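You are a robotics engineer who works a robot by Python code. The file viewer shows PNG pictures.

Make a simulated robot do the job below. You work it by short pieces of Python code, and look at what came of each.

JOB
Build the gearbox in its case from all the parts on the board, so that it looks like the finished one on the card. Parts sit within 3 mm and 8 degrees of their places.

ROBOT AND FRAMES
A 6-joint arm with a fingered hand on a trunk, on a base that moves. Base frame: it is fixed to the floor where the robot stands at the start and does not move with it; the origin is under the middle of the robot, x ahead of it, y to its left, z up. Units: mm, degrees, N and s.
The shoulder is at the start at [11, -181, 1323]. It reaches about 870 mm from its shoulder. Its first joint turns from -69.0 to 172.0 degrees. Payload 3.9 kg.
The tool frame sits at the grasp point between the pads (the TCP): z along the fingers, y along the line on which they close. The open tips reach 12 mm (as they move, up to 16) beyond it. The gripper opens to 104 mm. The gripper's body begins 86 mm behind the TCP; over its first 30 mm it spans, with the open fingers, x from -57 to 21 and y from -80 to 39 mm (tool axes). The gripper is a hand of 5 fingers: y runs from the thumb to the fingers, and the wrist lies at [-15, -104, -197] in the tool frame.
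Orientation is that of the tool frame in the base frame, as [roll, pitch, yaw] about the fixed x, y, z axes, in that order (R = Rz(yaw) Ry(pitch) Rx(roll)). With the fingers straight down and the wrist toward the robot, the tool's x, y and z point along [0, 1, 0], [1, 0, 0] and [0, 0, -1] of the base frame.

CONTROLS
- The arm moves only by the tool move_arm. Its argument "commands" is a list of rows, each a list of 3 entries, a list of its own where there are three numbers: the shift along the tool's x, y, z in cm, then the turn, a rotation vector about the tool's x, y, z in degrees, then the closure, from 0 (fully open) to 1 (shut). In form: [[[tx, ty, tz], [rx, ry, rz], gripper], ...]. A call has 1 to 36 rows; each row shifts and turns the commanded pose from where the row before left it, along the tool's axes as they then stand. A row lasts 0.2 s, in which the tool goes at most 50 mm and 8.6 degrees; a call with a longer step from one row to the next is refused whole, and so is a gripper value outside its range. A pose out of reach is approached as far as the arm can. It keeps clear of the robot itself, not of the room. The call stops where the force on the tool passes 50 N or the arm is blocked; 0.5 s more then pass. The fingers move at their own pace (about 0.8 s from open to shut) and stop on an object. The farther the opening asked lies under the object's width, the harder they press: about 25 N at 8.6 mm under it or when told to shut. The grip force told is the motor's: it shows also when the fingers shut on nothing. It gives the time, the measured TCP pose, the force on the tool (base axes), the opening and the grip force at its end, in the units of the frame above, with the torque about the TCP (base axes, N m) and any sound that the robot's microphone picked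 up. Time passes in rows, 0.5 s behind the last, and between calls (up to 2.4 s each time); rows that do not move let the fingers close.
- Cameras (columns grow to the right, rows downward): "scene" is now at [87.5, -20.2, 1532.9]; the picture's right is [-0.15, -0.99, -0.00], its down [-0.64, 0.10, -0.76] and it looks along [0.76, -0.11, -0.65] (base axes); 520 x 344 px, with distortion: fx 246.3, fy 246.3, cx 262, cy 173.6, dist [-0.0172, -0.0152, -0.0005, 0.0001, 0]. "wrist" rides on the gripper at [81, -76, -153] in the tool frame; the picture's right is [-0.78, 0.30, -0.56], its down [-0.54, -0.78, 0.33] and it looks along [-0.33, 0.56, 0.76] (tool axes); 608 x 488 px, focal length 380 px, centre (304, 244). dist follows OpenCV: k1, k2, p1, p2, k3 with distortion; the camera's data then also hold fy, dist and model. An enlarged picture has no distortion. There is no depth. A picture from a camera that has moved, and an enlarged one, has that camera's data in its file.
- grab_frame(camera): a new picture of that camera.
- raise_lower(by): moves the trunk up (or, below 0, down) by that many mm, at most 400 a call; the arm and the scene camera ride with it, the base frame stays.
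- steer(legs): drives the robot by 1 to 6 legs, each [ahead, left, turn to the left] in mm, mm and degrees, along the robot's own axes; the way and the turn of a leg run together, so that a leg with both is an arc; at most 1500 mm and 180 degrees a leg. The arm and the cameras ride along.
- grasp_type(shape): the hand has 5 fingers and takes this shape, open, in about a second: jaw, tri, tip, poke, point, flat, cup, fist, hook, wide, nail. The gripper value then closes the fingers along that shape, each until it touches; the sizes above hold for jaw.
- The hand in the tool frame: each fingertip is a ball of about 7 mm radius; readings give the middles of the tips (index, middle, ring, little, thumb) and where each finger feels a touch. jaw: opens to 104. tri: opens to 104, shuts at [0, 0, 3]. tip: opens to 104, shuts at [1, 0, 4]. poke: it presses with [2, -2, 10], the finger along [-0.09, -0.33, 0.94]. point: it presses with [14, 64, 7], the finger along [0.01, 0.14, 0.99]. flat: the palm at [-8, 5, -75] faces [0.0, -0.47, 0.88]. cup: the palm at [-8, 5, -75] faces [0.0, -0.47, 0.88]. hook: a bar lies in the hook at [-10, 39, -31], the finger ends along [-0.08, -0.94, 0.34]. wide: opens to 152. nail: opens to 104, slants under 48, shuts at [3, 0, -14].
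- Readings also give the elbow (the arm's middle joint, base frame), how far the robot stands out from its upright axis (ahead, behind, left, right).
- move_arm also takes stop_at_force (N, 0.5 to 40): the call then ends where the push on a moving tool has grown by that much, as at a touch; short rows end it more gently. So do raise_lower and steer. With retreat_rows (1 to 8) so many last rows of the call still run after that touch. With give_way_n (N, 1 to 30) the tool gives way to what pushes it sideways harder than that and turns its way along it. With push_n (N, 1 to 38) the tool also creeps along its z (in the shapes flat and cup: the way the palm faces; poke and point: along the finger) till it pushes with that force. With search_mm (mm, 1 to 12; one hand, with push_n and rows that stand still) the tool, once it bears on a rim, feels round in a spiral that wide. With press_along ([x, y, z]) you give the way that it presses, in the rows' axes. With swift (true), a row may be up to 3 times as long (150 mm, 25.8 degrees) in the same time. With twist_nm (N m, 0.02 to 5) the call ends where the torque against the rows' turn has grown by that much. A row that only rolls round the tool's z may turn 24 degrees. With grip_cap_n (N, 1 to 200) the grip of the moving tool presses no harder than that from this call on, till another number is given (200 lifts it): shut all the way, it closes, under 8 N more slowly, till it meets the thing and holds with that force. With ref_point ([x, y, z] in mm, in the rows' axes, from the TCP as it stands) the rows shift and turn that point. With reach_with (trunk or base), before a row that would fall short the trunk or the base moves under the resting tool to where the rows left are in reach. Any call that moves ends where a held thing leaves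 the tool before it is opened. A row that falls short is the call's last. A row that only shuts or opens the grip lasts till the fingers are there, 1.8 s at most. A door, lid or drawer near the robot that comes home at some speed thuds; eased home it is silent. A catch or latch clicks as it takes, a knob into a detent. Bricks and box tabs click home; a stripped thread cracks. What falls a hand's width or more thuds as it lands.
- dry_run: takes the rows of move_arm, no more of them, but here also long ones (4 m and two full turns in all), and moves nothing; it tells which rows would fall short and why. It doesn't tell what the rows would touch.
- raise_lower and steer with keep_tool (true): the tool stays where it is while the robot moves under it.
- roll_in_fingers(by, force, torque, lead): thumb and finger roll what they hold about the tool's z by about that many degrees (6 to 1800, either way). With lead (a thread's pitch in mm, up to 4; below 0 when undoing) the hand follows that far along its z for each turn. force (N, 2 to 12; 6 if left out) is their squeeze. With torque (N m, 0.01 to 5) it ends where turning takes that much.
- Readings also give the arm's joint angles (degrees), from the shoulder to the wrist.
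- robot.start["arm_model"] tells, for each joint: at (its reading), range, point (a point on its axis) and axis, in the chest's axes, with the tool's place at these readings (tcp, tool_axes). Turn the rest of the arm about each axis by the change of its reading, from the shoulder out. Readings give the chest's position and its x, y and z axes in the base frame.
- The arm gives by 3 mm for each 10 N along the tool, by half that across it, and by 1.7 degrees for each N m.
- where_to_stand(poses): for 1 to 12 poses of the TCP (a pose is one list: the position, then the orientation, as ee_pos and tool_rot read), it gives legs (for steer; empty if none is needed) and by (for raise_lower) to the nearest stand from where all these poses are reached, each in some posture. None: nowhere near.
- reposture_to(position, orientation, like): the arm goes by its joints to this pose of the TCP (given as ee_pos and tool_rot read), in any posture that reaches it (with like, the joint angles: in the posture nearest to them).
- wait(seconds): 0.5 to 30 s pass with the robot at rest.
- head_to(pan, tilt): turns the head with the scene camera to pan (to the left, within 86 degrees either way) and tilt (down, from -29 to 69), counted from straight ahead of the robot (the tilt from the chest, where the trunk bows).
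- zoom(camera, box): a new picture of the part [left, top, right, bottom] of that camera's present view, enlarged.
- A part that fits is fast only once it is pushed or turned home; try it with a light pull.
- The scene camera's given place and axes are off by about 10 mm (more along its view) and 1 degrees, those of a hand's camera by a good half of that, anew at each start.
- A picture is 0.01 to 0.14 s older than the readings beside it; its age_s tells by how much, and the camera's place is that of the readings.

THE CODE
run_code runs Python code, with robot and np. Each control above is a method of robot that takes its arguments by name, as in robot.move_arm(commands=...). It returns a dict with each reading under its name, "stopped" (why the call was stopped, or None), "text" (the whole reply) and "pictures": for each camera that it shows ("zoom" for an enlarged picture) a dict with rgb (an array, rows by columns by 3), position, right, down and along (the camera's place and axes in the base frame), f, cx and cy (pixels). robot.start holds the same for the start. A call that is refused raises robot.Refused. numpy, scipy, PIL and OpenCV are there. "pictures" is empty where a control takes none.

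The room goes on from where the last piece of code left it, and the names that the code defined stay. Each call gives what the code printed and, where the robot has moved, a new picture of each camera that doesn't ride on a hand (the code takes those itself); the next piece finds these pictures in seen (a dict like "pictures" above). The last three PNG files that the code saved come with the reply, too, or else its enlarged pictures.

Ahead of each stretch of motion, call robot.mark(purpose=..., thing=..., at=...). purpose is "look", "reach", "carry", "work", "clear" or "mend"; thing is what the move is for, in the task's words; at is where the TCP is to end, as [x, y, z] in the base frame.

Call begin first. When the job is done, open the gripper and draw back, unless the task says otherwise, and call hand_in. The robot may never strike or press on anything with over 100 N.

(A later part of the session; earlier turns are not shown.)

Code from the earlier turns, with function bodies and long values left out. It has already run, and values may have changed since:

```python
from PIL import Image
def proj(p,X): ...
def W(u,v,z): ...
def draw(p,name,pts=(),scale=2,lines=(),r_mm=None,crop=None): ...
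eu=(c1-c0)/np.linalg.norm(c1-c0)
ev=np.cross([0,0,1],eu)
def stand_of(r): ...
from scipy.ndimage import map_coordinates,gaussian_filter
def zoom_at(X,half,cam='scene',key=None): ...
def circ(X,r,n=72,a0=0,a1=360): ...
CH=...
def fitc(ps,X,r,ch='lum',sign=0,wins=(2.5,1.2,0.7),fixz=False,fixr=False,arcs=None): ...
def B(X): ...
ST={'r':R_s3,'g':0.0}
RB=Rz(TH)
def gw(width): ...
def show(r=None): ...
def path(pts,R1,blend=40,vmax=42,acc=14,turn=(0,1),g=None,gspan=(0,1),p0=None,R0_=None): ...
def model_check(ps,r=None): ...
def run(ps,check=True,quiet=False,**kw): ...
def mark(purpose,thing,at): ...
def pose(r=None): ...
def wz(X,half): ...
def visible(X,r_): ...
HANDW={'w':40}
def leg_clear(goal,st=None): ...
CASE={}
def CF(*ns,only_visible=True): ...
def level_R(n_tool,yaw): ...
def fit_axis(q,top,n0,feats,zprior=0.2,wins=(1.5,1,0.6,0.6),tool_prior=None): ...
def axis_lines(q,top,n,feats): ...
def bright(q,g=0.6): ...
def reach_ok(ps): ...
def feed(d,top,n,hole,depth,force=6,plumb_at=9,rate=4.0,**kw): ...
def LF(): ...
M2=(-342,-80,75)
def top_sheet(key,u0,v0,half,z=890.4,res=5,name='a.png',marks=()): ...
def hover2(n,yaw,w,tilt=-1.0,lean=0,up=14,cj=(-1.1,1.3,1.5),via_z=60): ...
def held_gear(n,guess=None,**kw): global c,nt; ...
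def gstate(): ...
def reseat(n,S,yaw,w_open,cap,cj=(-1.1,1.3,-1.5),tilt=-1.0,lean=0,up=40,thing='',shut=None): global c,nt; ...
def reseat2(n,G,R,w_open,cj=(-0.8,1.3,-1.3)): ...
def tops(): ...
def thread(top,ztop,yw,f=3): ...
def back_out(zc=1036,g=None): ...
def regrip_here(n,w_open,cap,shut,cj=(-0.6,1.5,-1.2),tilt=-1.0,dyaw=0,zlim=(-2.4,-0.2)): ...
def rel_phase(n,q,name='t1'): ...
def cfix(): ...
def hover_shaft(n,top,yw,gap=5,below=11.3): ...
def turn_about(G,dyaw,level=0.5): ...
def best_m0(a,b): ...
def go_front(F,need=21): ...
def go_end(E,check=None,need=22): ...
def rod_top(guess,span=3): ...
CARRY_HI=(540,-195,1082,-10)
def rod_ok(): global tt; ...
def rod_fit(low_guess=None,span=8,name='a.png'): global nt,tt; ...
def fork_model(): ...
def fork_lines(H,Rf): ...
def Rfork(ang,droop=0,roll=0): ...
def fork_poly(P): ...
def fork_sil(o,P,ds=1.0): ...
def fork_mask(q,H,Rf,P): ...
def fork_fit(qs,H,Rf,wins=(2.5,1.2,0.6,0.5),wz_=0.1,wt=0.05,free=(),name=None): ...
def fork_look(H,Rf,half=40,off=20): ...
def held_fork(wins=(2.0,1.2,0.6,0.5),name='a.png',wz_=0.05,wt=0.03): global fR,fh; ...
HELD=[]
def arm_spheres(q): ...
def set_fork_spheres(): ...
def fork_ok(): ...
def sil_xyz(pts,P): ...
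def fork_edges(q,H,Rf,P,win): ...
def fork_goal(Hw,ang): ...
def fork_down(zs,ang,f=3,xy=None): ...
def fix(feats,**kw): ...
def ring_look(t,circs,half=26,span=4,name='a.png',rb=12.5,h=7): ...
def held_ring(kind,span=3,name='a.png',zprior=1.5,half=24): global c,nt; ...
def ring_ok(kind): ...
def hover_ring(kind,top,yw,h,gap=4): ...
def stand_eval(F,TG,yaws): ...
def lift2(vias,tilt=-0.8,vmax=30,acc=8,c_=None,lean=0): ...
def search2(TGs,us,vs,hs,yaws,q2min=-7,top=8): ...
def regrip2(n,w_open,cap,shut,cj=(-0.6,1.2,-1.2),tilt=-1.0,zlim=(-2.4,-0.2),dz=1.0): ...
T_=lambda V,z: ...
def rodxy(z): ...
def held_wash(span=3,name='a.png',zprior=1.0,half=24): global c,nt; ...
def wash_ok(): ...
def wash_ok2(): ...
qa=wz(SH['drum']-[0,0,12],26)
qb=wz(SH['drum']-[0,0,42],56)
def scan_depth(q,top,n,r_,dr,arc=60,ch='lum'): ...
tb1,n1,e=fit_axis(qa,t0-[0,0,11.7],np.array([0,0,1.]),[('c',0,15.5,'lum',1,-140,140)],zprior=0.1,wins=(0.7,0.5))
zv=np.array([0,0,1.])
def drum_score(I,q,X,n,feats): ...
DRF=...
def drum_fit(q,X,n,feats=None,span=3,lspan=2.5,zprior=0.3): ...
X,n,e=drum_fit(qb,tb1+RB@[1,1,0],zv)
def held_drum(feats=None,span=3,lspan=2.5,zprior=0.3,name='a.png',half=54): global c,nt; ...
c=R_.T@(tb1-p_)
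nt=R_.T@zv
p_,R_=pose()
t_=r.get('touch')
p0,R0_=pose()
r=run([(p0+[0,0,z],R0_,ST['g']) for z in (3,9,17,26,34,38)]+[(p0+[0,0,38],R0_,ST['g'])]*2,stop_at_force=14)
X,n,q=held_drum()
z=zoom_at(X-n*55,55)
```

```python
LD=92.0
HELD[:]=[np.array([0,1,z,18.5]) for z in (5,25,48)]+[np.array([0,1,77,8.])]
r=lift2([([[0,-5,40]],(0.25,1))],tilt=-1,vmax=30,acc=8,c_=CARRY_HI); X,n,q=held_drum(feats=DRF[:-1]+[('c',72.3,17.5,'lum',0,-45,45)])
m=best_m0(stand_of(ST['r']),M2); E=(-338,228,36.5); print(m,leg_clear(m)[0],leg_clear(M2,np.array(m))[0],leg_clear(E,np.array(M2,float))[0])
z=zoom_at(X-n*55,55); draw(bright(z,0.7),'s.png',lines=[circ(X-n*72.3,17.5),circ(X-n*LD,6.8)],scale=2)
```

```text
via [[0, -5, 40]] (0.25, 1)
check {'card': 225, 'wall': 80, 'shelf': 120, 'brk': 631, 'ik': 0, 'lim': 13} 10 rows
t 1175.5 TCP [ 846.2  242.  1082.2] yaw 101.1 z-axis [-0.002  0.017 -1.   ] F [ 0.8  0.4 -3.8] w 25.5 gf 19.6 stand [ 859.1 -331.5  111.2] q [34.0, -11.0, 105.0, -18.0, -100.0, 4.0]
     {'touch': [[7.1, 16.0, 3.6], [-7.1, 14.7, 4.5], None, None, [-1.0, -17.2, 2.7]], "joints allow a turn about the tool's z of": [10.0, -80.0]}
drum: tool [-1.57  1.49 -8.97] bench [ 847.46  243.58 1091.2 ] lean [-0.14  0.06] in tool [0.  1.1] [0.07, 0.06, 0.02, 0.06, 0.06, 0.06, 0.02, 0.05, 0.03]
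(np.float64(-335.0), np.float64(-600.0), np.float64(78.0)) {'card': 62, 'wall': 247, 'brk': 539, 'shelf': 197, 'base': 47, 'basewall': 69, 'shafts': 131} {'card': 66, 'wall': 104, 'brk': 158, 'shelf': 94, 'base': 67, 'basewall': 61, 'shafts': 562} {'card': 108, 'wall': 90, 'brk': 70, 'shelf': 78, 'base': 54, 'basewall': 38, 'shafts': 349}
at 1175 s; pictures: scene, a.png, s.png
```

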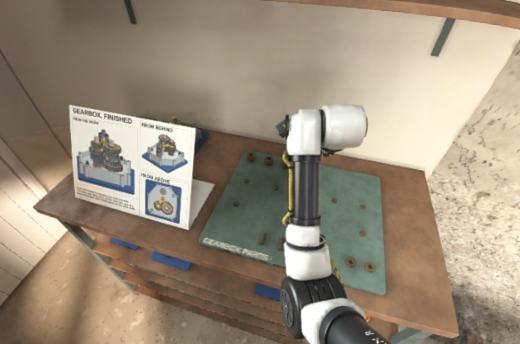

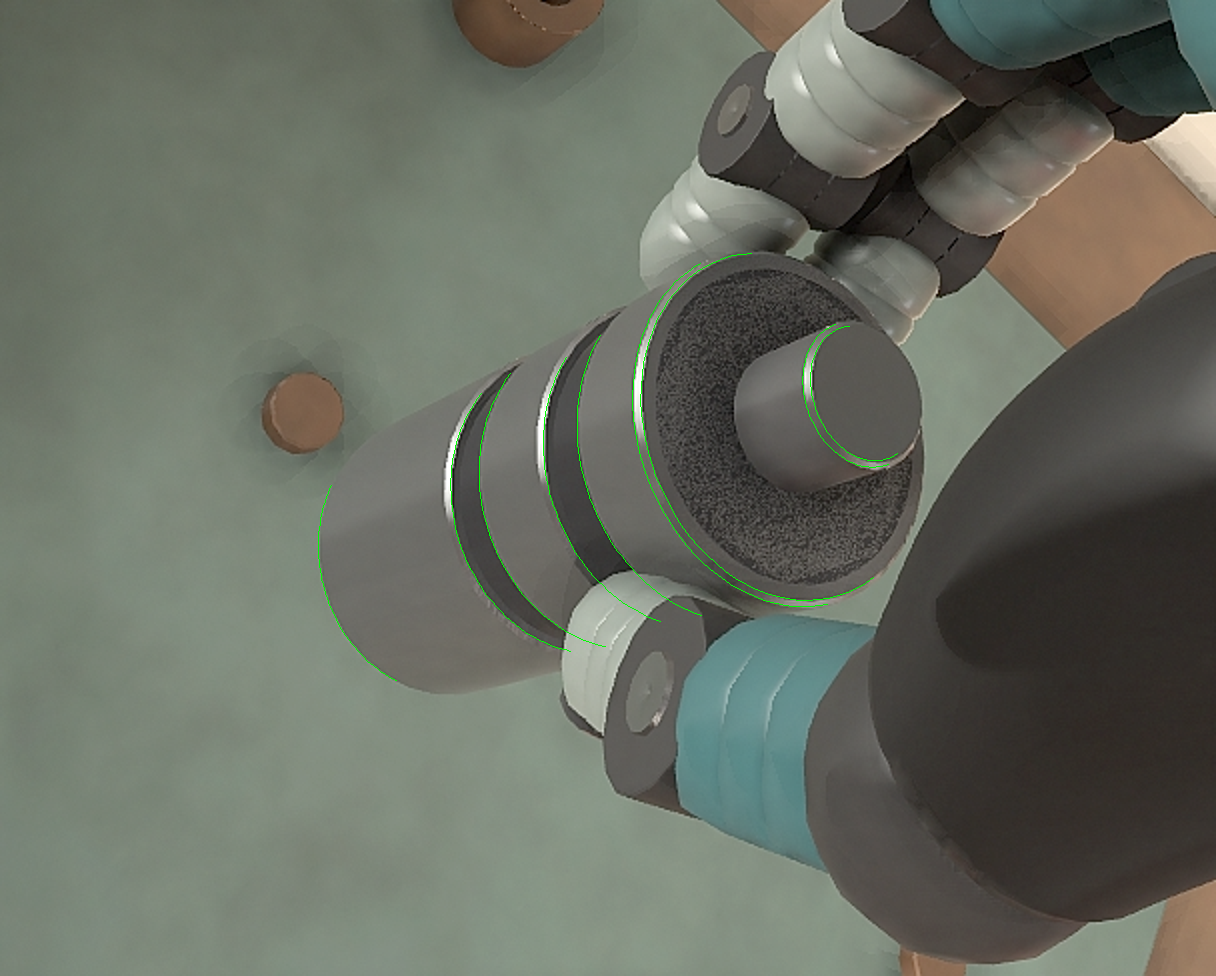

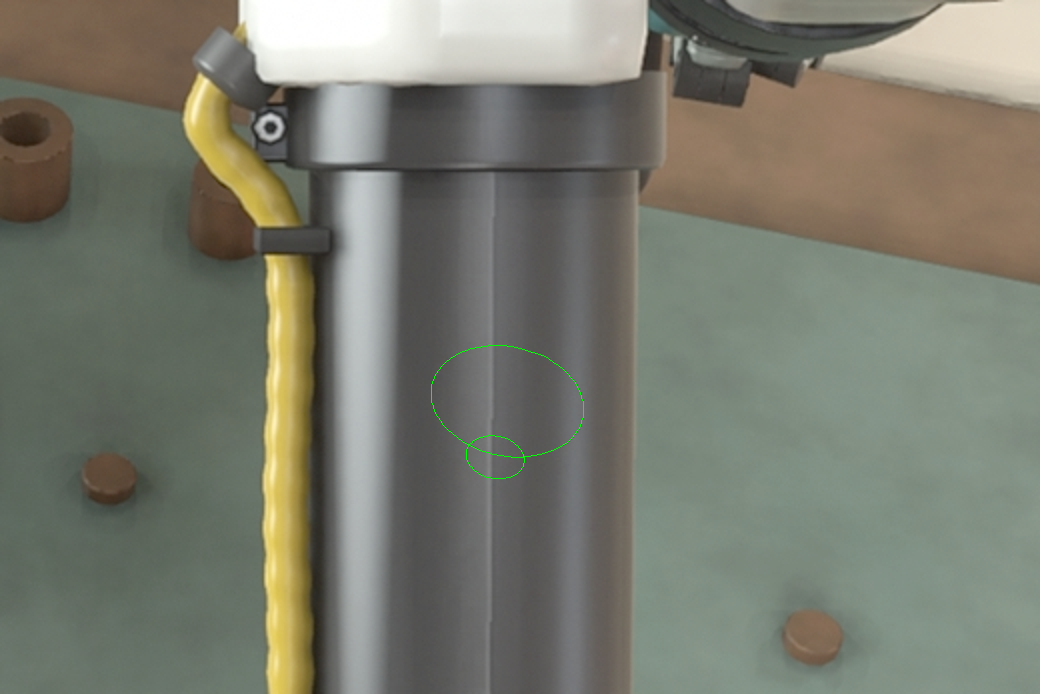

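```python
DRF2=DRF[:-1]+[('c',72.3,17.5,'lum',0,-45,45)]
def drum_ok():
    tc=ST['r'].get('touch'); ok=bool(tc) and tc[4] is not None and (tc[0] is not None or tc[1] is not None)
    if ok: held_drum(feats=DRF2,span=1.5,lspan=2,name=None)
    return ok and c[2]<-5
ok=go_end((-338,228,36),drum_ok); print(ok); show()
assert ok
e=cfix(); X,n,q=held_drum(feats=DRF2)
f=fitc([wz(CASE['drum'],14)],CASE['drum'],7.2,'lum',1,wins=(1.2,0.8,0.5),fixz=True); print('hole',B(f[0]).round(2),f[1:],visible(CASE['drum'],7.2))
```

```text
drove [-174.2, 1229.0, -33.21] -> [-172.9, 1178.5, -31.5] stand [-283.  -612.2   79.7] clear {'card': 62, 'wall': 247, 'brk': 539, 'shelf': 197, 'base': 47, 'basewall': 69, 'shafts': 131} t 1182.7  {} gf 19.8
drum: tool [-1.57  1.53 -8.99] bench [   8.81 -112.01 1091.21] lean [0.05 0.09] in tool [-0.   1.1] [0.06, 0.06, 0.02, 0.06, 0.06, 0.02, 0.03, 0.03, 0.02]
drove [506.5, 174.1, -4.71] -> [516.1, 177.8, -4.4] stand [-345.   -70.    75.3] clear {'card': 54, 'wall': 104, 'brk': 158, 'shelf': 95, 'base': 67, 'basewall': 62, 'shafts': 562} t 1186.9  {} gf 19.9
drum: tool [-2.31  1.26 -9.04] bench [ -14.94  401.71 1091.26] lean [ 0.9 -0.8] in tool [-1.1  0.7] [0.03, 0.04, 0.03, 0.02, 0.02, 0.04, 0.02, 0.06, 0.04]
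drove [255.0, 165.6, -39.31] -> [259.0, 164.0, -39.6] stand [-333.8  230.3   35.7] clear {'card': 103, 'wall': 84, 'brk': 74, 'shelf': 78, 'base': 54, 'basewall': 37, 'shafts': 348} t 1189.9  {} gf 19.9
drum: tool [-1.48  0.95 -9.13] bench [ 223.66  388.01 1093.05] lean [-0.1  -1.47] in tool [-1.3  0.3] [0.06, 0.1, 0.02, 0.06, 0.06, 0.02, 0.02, 0.06, 0.02]
True
t 1189.9 TCP [ 217.7  390.6 1083.9] yaw 25.5 z-axis [ 0.016  0.008 -1.   ] F [ 0.7  0.2 -3.8] w 25.8 gf 19.9 stand [-333.8  230.3   35.7] q [34.0, -11.0, 105.0, -18.0, -100.0, 4.0]
     {'touch': [[7.5, 15.6, 3.9], [-6.8, 14.9, 3.5], None, None, [-0.3, -18.3, 2.6]]}
fix(7): true TCP [ 219.93  388.67 1080.92] yaw 25.99 z-axis [ 0.017  0.007 -1.   ] bias [-1.1 -4.1 -1.7] [-0.06 -0.1   0.48] res 0.05
drum: tool [-1.46  0.96 -9.17] bench [ 221.27  387.71 1090.11] lean [-0.2 -1.4] in tool [-1.3  0.3] [0.06, 0.06, 0.02, 0.06, 0.06, 0.02, 0.06, 0.02, 0.02]
hole [291.75 480.36 918.  ] (np.float64(7.184390065599141), 0.024766339370710266, [90]) True
at 1190 s; pictures: scene, a.png
```

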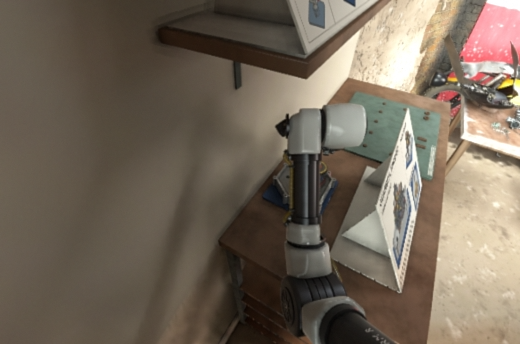

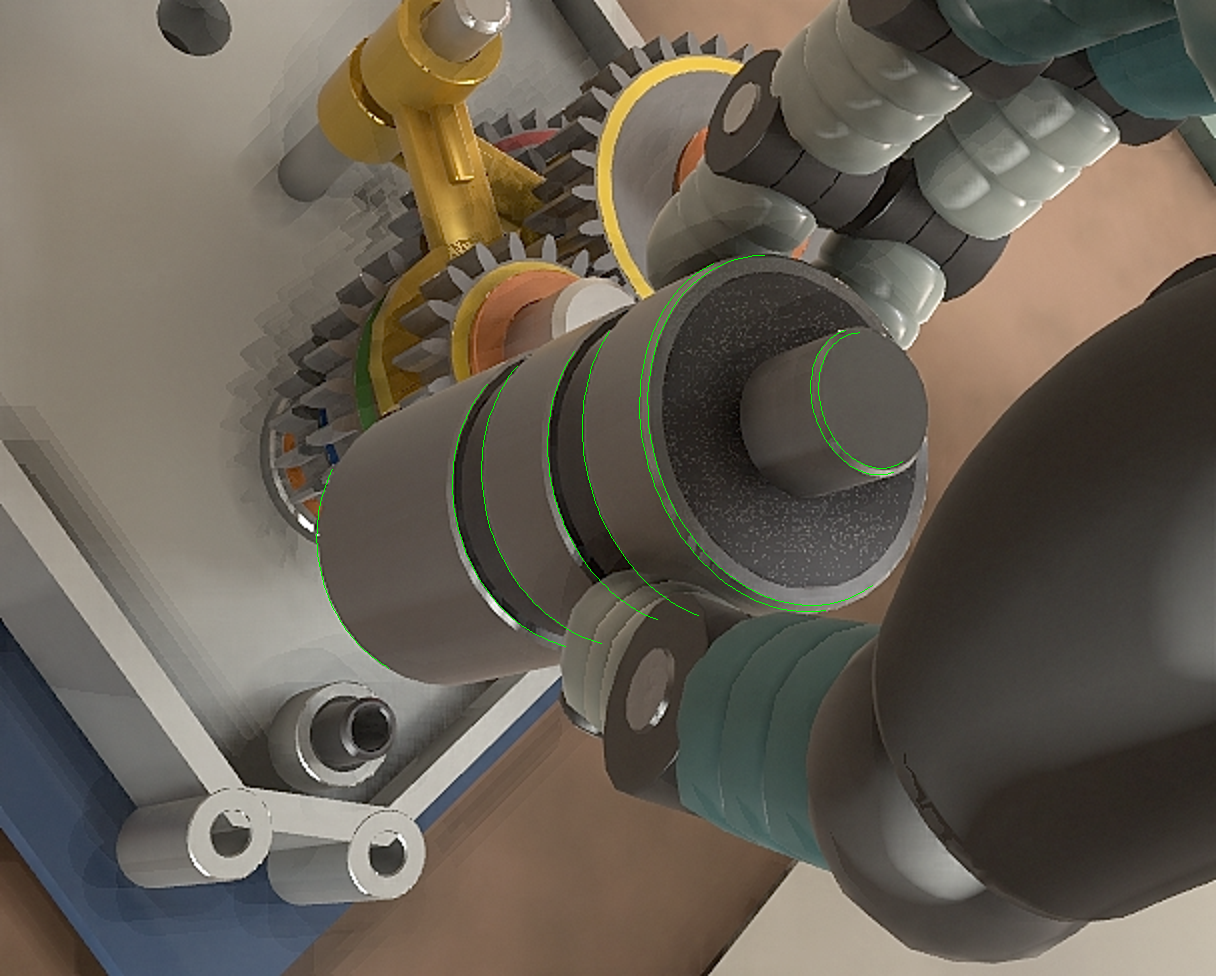

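```python
p_,R_=pose(); et=c-LD*nt; e0=p_+R_@et; print(B(e0))
pts=[W(226,440,985),W(248,481,960),W(291.7,483.0,942),W(291.9,481.3,925)]
for yw in (34,38,42):
    Rl=level_R(nt,yw); pe=path(pts,Rl,p0=e0,R0_=R_,vmax=24,acc=6,blend=20,turn=(0,0.45)); ps=[(p-R@et,R,g) for p,R,g in pe]
    bb=np.array([B(p) for p,_,_ in pe])
    print(yw,len(ps),reach_ok(ps+[(ps[-1][0]-[0,0,30],Rl,ST['g'])]),model_check(ps),'stack',np.linalg.norm(bb[:,:2]-[267,396.4],axis=1).min().round(1),'fork hub',np.linalg.norm(bb[:,:2]-[291.5,446.5],axis=1).min().round(1))
print(bb.round())
```

```text
[221.58978012 389.95563549 998.14117066]
34 10 True {'card': 104, 'wall': 20, 'shelf': 83, 'brk': 25, 'ik': 0, 'lim': 9} stack 44.9 fork hub 34.8
38 10 True {'card': 98, 'wall': 24, 'shelf': 83, 'brk': 29, 'ik': 0, 'lim': 11} stack 44.9 fork hub 34.8
42 10 True {'card': 91, 'wall': 22, 'shelf': 83, 'brk': 34, 'ik': 0, 'lim': 12} stack 44.9 fork hub 34.8
[[222. 396. 997.]
 [223. 407. 994.]
 [225. 423. 989.]
 [229. 445. 981.]
 [238. 463. 971.]
 [252. 478. 960.]
 [272. 482. 950.]
 [287. 482. 941.]
 [291. 482. 931.]
 [292. 481. 925.]]
at 1190 s; pictures: scene
```

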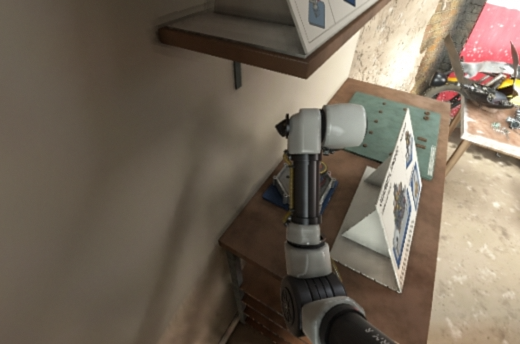

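```python
yw=39; Rl=level_R(nt,yw); pe=path(pts,Rl,p0=e0,R0_=R_,vmax=24,acc=6,blend=20,turn=(0,0.45)); ps=[(p-R@et,R,g) for p,R,g in pe]
r=run(ps)
def dfix(): return fix(CF('r7','r8','r6','r5','r1','r2'))
e=dfix(); X,n,q=held_drum(feats=DRF2); d=RB.T@(X-LD*n-CASE['drum']); print('pin end minus hole',d.round(2))
g=robot.grab_frame(camera='wrist')['pictures']['wrist']
Image.fromarray(bright(g,0.6)['rgb']).resize((1216,976),Image.BICUBIC).save('w.png')
z=zoom_at(CASE['drum']+[0,0,25],45); draw(bright(z,0.6),'s.png',lines=[circ(CASE['drum'],7.2),(circ(X-n*LD,6.8),(255,0,0))],scale=2)
```

```text
check {'card': 96, 'wall': 24, 'shelf': 83, 'brk': 31, 'ik': 0, 'lim': 11} 10 rows
t 1192.3 TCP [ 293.3  482.6 1005.3] yaw 38.7 z-axis [ 0.015 -0.012 -1.   ] F [ 1.   0.1 -1.7] w 25.7 gf 19.7 stand [-333.9  230.2   35.7] q [44.0, -8.0, 71.0, -8.0, -77.0, 0.0]
     {'touch': [[8.0, 16.0, 3.8], [-6.7, 15.2, 4.3], None, None, [0.0, -17.0, 3.2]], "joints allow a turn about the tool's z of": [80.0, -70.0]}
fix(3): true TCP [ 290.19  481.69 1007.12] yaw 38.77 z-axis [ 0.018 -0.01  -1.   ] bias [-4.2 -5.   0.1] [ 0.1  -0.27  0.55] res 0.06
drum: tool [-1.22  1.04 -9.19] bench [ 291.6   481.49 1016.34] lean [ 0.05 -0.57] in tool [-1.6  0.2] [0.06, 0.06, 0.02, 0.06, 0.04, 0.02, 0.03, 0.06, 0.02]
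pin end minus hole [-0.23  2.05  6.34]
at 1192 s; pictures: scene, a.png, w.png, s.png
```

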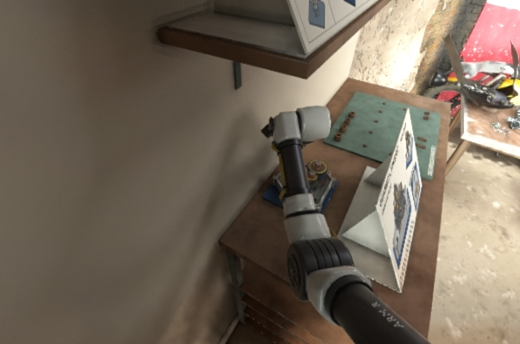

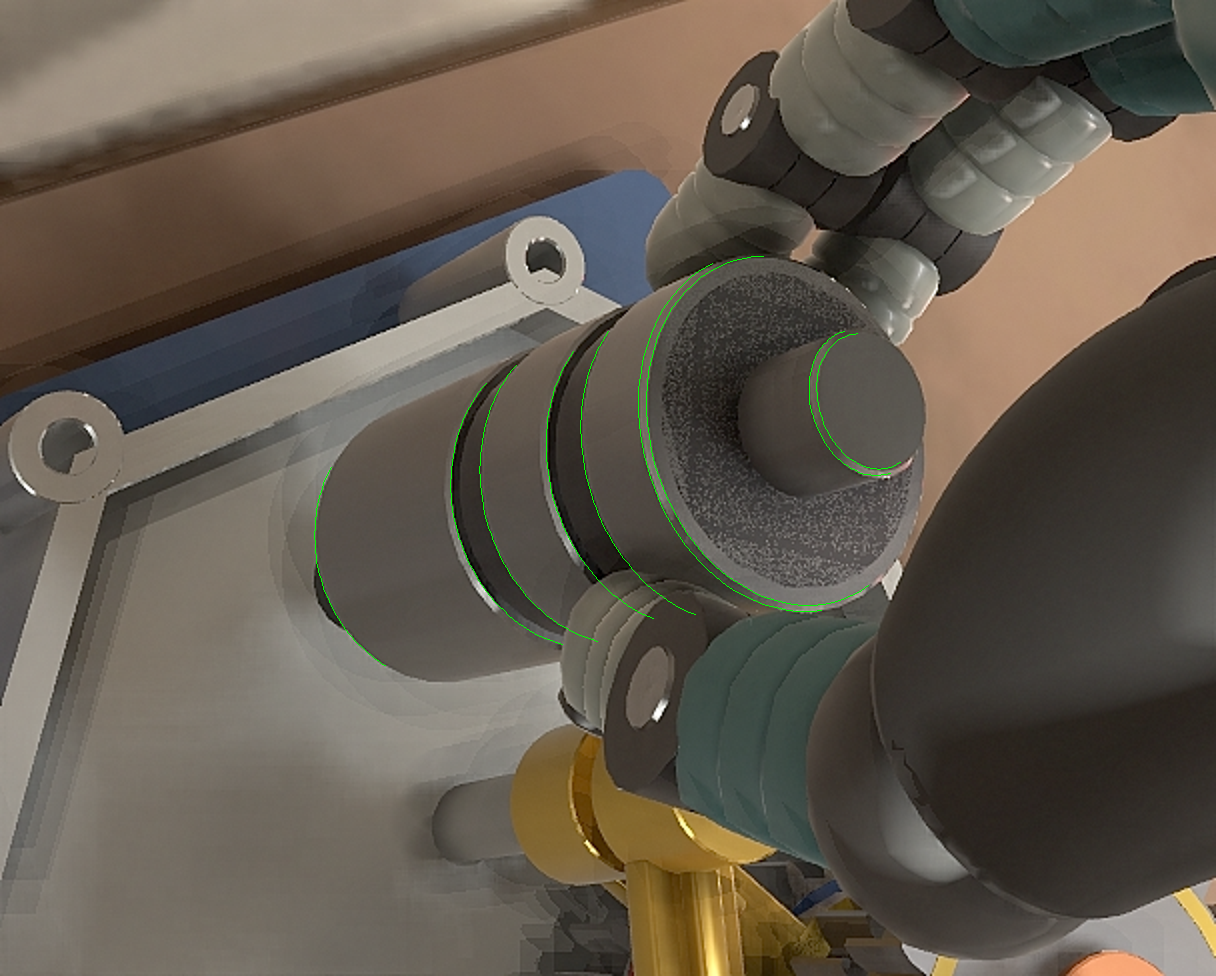

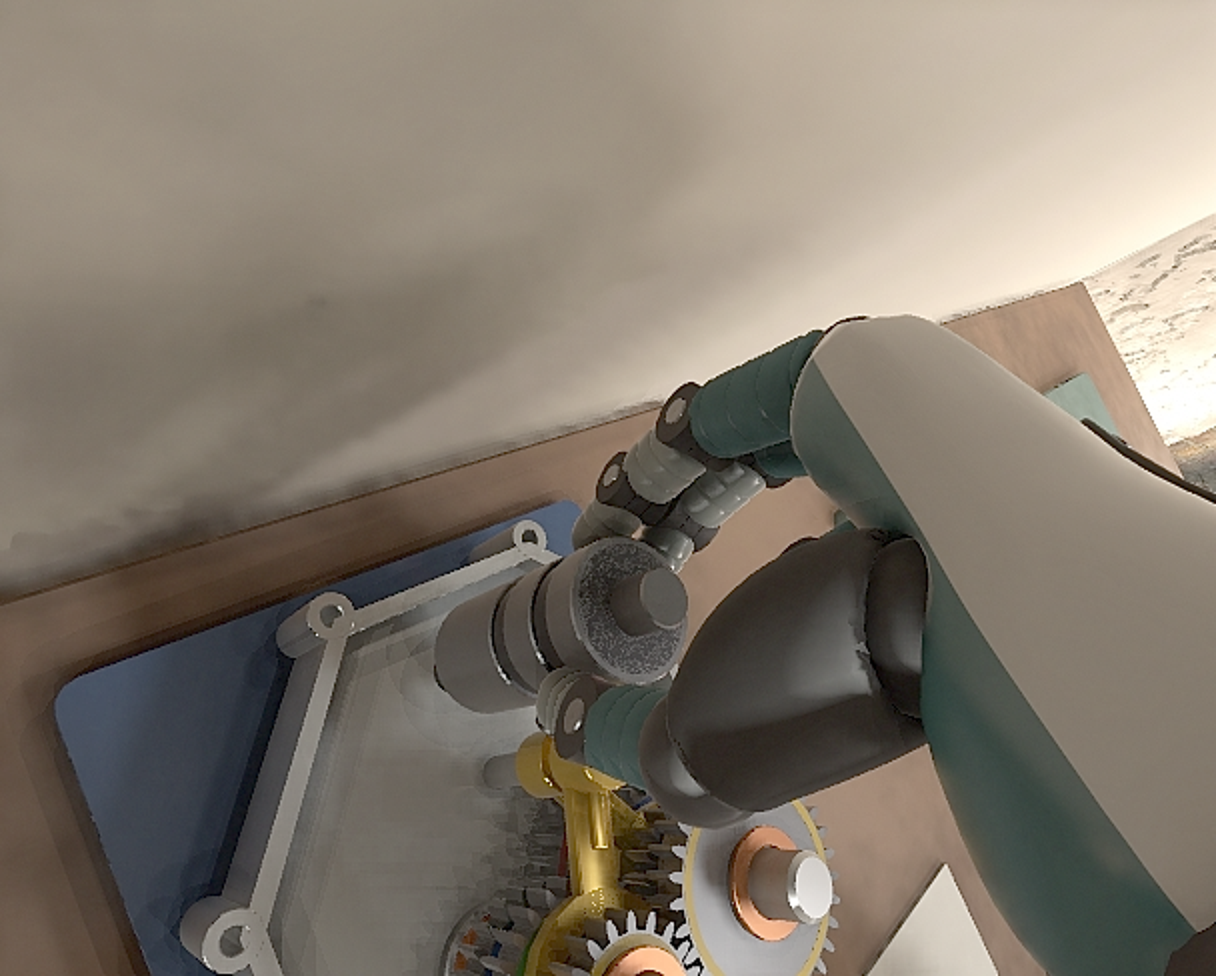

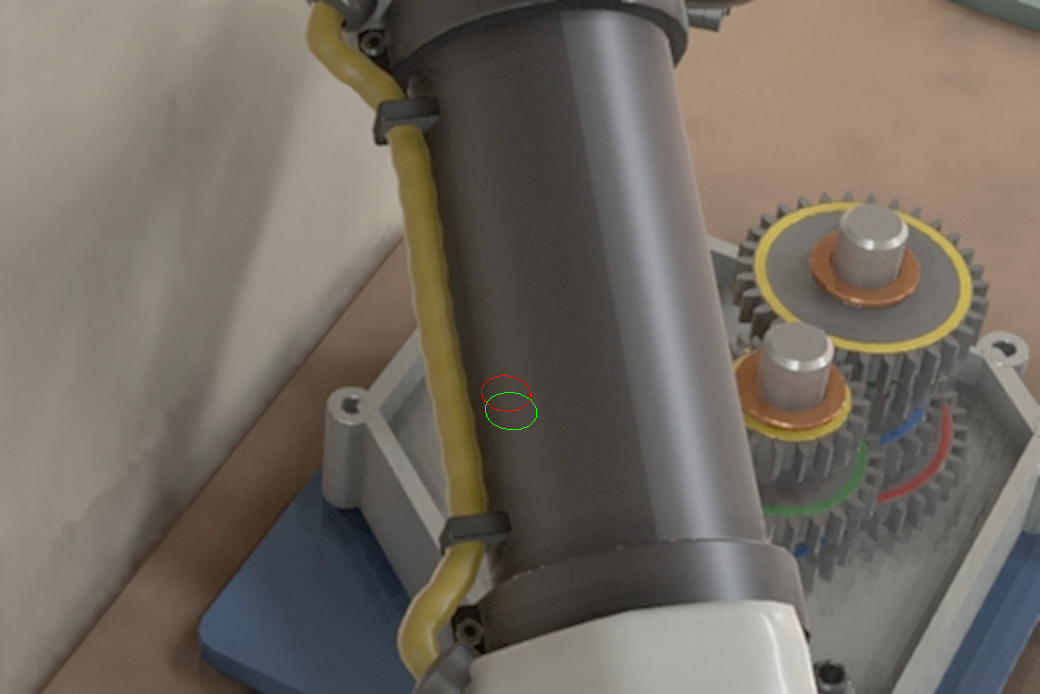

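```python
e=dfix(); X,n,q=held_drum(feats=DRF2); d=RB.T@(X-LD*n-CASE['drum']); print('pin end minus hole',d.round(2))
g=robot.grab_frame(camera='wrist')['pictures']['wrist']
Image.fromarray(bright(g,0.6)['rgb']).resize((1216,976),Image.BICUBIC).save('w.png')
z=zoom_at(CASE['drum']+[0,0,25],45); draw(bright(z,0.6),'s.png',lines=[circ(CASE['drum'],7.2),(circ(X-n*LD,6.8),(255,0,0))],scale=2)
```

```text
fix(3): true TCP [ 290.19  481.64 1007.06] yaw 38.76 z-axis [ 0.019 -0.009 -1.   ] bias [-4.2 -5.1  0.1] [ 0.14 -0.29  0.55] res 0.05
drum: tool [-1.22  1.06 -9.16] bench [ 291.6   481.44 1016.25] lean [ 0.04 -0.63] in tool [-1.6  0.2] [0.06, 0.06, 0.02, 0.06, 0.06, 0.02, 0.05, 0.05, 0.03]
pin end minus hole [-0.21  2.09  6.25]
at 1192 s; pictures: a.png, w.png, s.png
```

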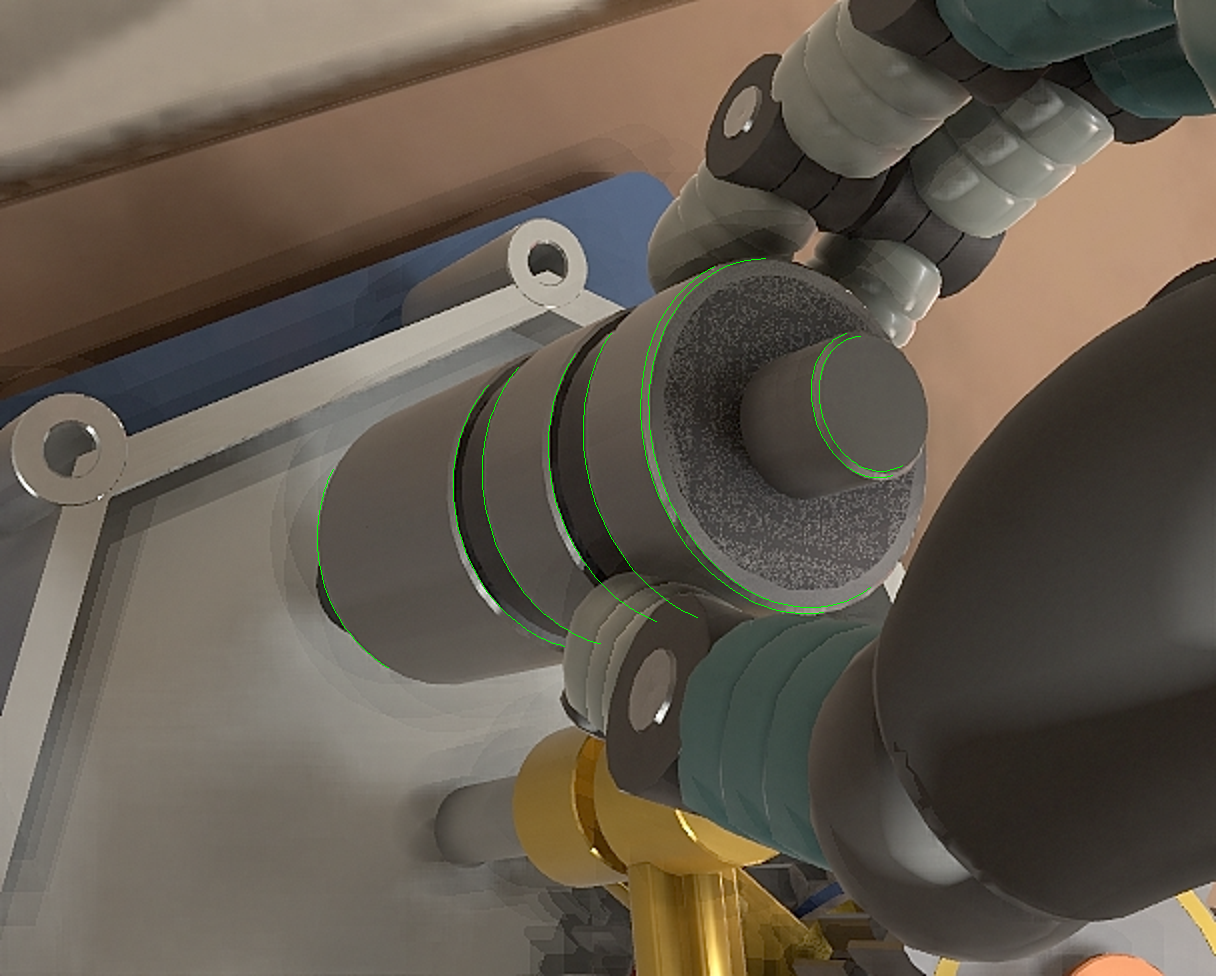

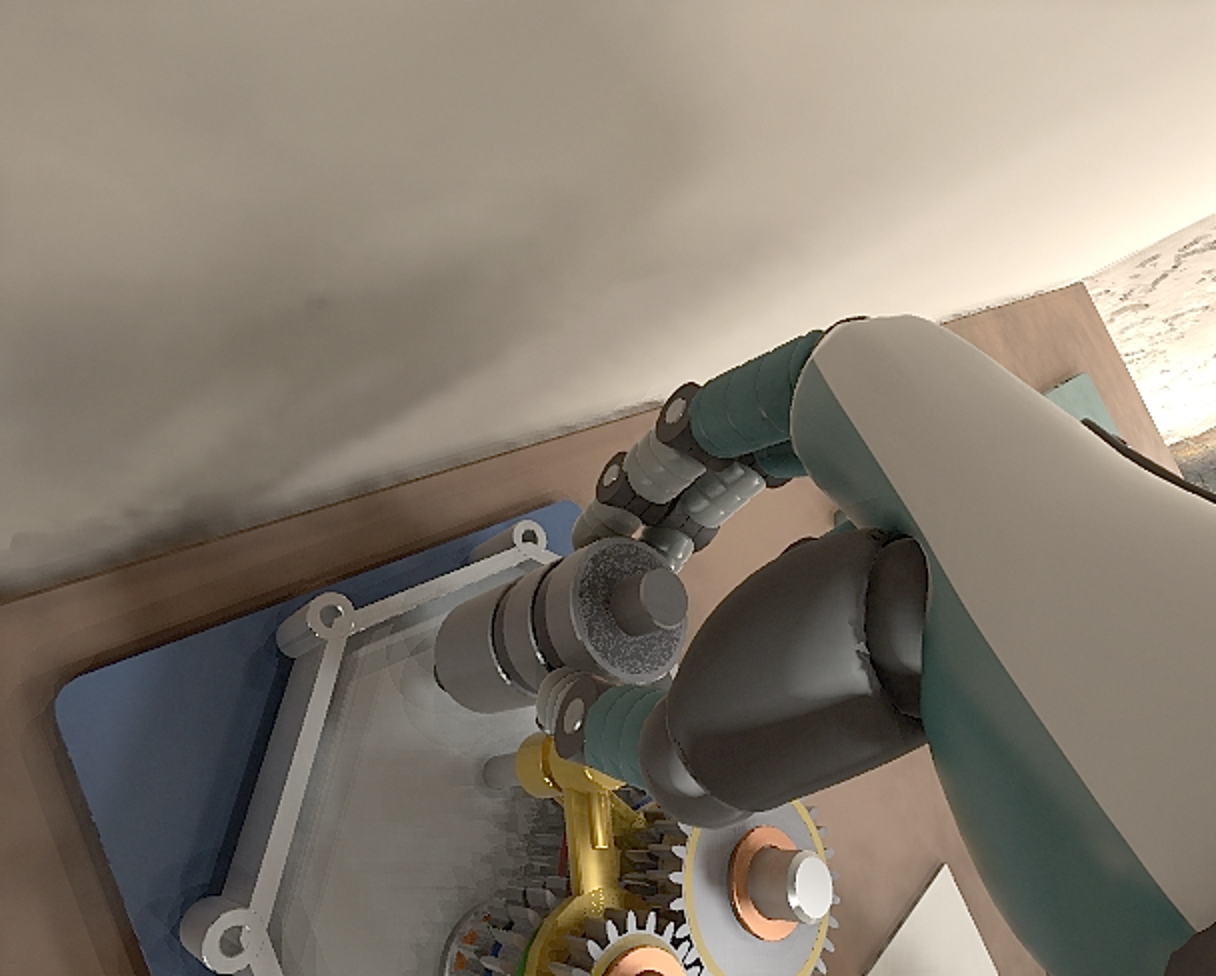

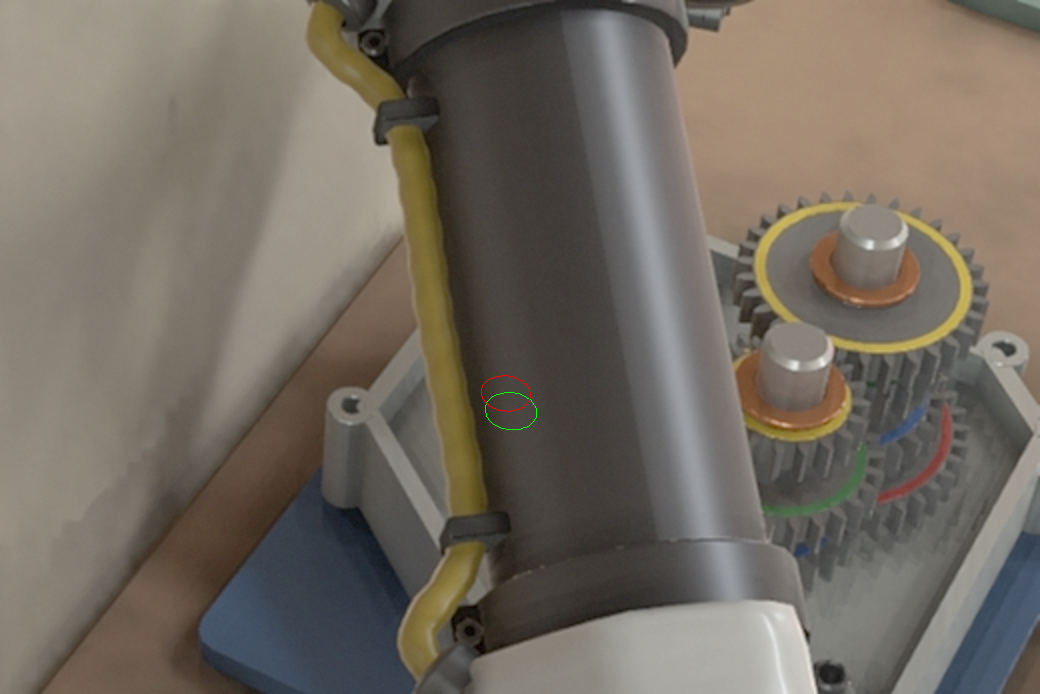

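```python
et=c-LD*nt; Rl=level_R(nt,39); t=CASE['drum']+[0,0,2]-Rl@et
mark('carry','shift drum',t-[0,0,21])
r=run([(t,Rl,ST['g'])],stop_at_force=5)
e=dfix(); X,n,q=held_drum(feats=DRF2); d=RB.T@(X-LD*n-CASE['drum']); print('pin end minus hole',d.round(2))
q2=wz(CASE['drum']+[0,0,8],26); draw(bright(q2,0.7),'b.png',lines=[circ(CASE['drum'],7.2),(circ(X-n*LD,6.8),(255,0,0))],scale=2)
```

```text
check {'card': 97, 'wall': 26, 'shelf': 157, 'brk': 54, 'ik': 0, 'lim': 15} 1 rows
t 1193.1 TCP [ 289.5  479.7 1002.2] yaw 39.5 z-axis [ 0.026 -0.021 -0.999] F [ 0.1 -0.4 -3.1] w 25.7 gf 19.8 stand [-333.9  230.2   35.7] q [44.0, -8.0, 70.0, -8.0, -77.0, -1.0]
     {'touch': [[7.6, 16.5, 3.3], [-6.0, 14.9, 4.8], None, None, [0.0, -16.7, 2.8]], "joints allow a turn about the tool's z of": [80.0, -70.0]}
fix(3): true TCP [ 290.16  479.69 1002.48] yaw 39.3 z-axis [ 0.024 -0.02  -1.   ] bias [-3.5 -5.1  0.4] [ 0.17 -0.16  0.39] res 0.06
drum: tool [-1.17  1.05 -9.18] bench [ 291.5   479.64 1011.69] lean [-0.36  0.14] in tool [-1.4  0.1] [0.1, 0.06, 0.06, 0.06, 0.06, 0.02, 0.02, 0.06, 0.03]
pin end minus hole [ 0.32 -0.95  1.7 ]
at 1193 s; pictures: scene, a.png, b.png
```

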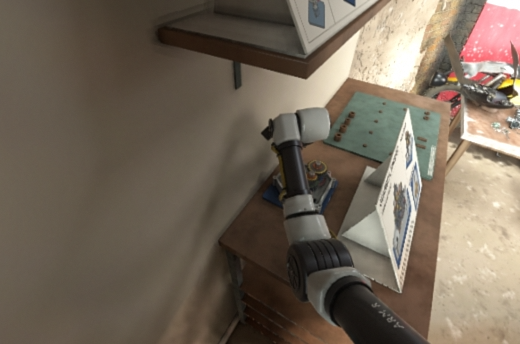

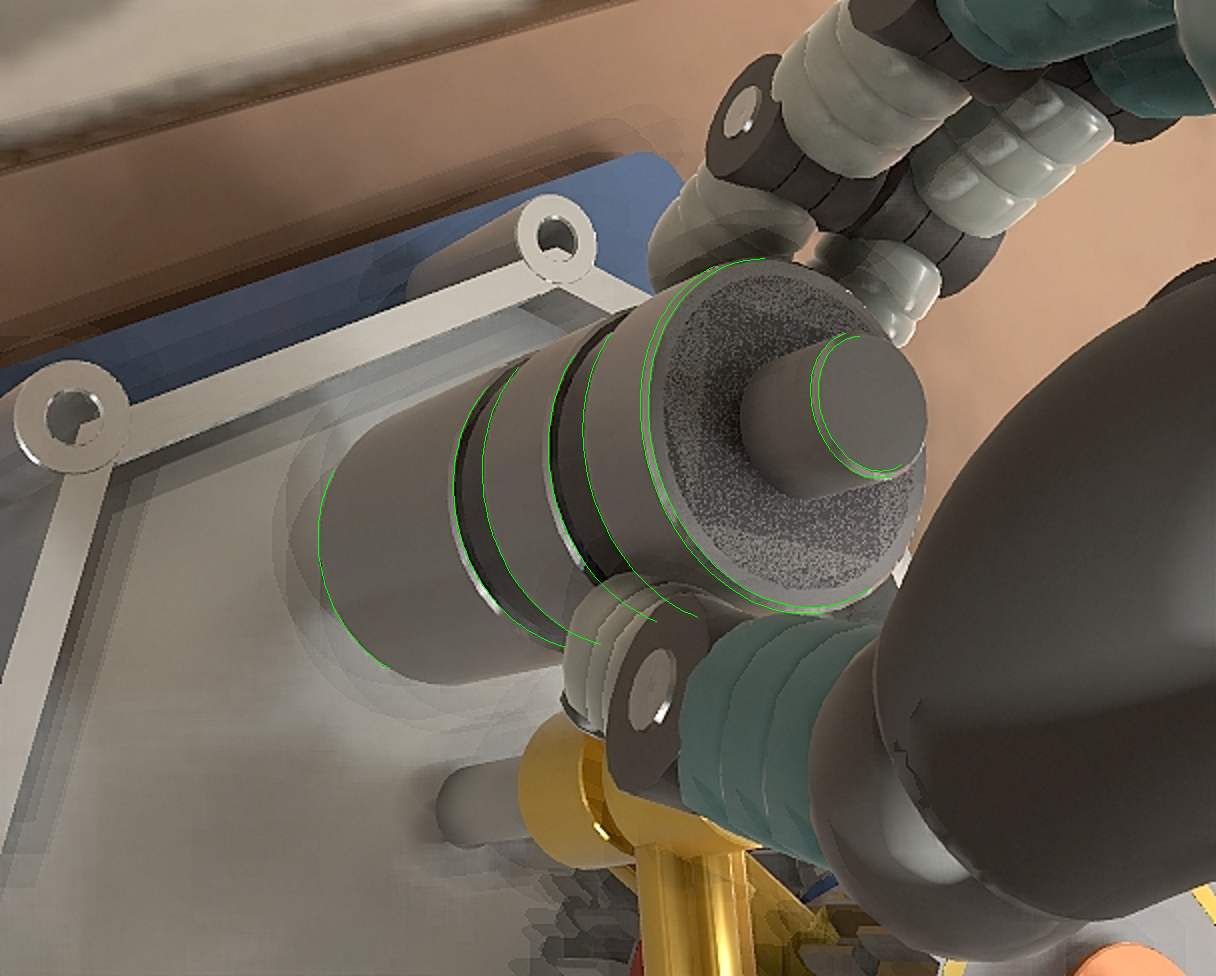

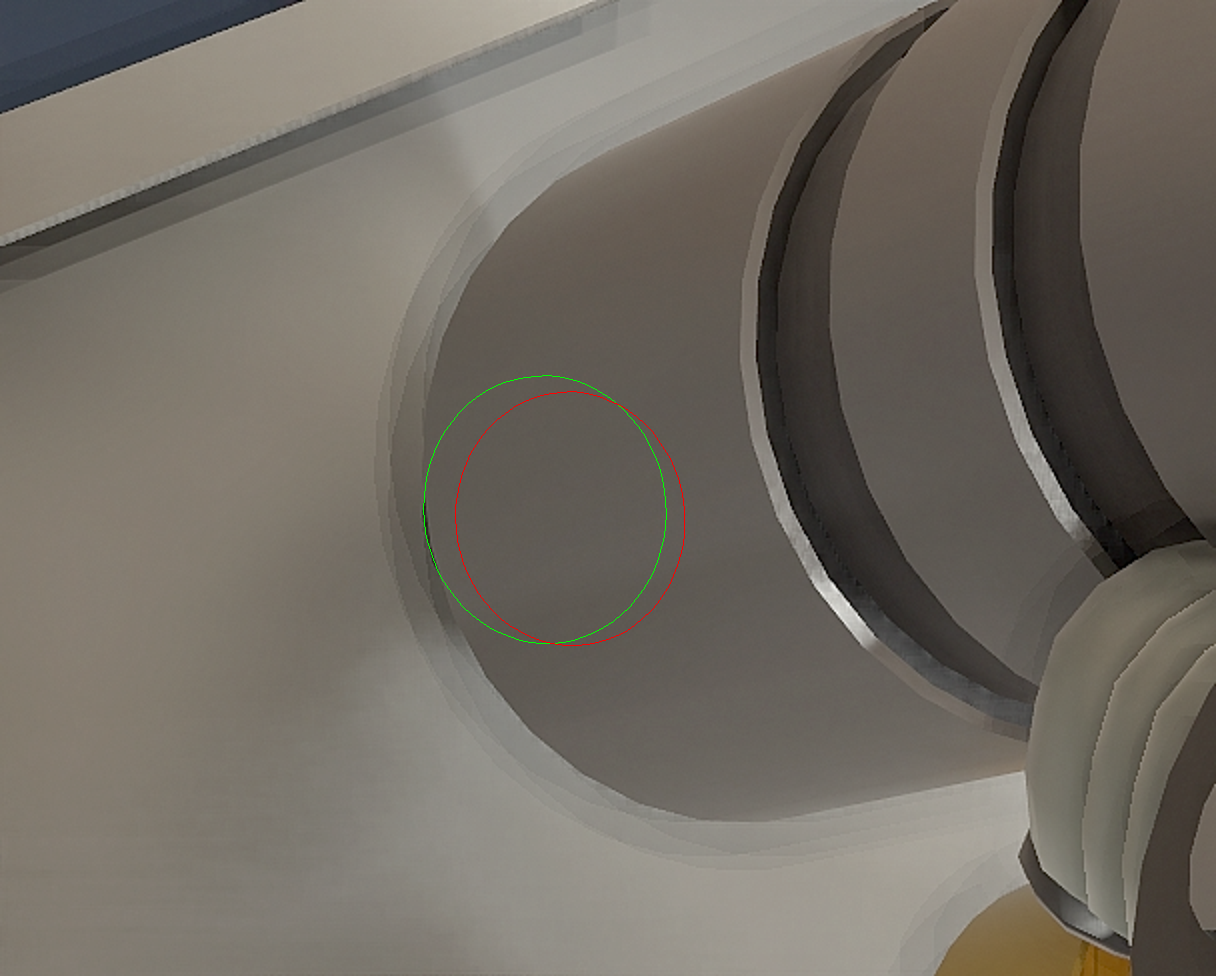

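```python
r=feed(d,X,n,CASE['drum'],21,force=6,plumb_at=9,rate=4.0)
e=dfix(); X,n,q=held_drum(feats=DRF2); d=RB.T@(X-LD*n-CASE['drum']); print('pin end minus hole',d.round(2))
g=robot.grab_frame(camera='wrist')['pictures']['wrist']
Image.fromarray(bright(g,0.6)['rgb']).resize((1216,976),Image.BICUBIC).save('w.png')
```

```text
check {'card': 95, 'wall': 25, 'shelf': 159, 'brk': 55, 'ik': 0, 'lim': 15} 7 rows
t 1194.8 TCP [290.1 479.7 981.7] yaw 39.3 z-axis [ 0.024 -0.02  -1.   ] F [ 0.2  0.8 -2.4] w 25.6 gf 20.0 stand [-333.9  230.2   35.7] q [42.0, -8.0, 68.0, -8.0, -73.0, -0.0]
     {'touch': [[6.6, 16.5, 4.2], [-7.6, 16.6, 4.1], None, None, [0.1, -15.9, 3.5]], "joints allow a turn about the tool's z of": [80.0, -60.0]}
fix(3): true TCP [290.01 480.4  980.19] yaw 39.34 z-axis [ 0.023 -0.019 -1.   ] bias [-3.6 -4.4 -1.1] [ 0.26 -0.11  0.43] res 0.06
drum: tool [-1.82  0.98 -9.13] bench [291.71 479.78 989.38] lean [-0.48 -0.42] in tool [-1.7 -0.3] [0.07, 0.04, 0.02, 0.06, 0.06, 0.02, 0.02, 0.02, 0.1]
pin end minus hole [  0.74   0.1  -20.62]
at 1196 s; pictures: scene, a.png, w.png
```

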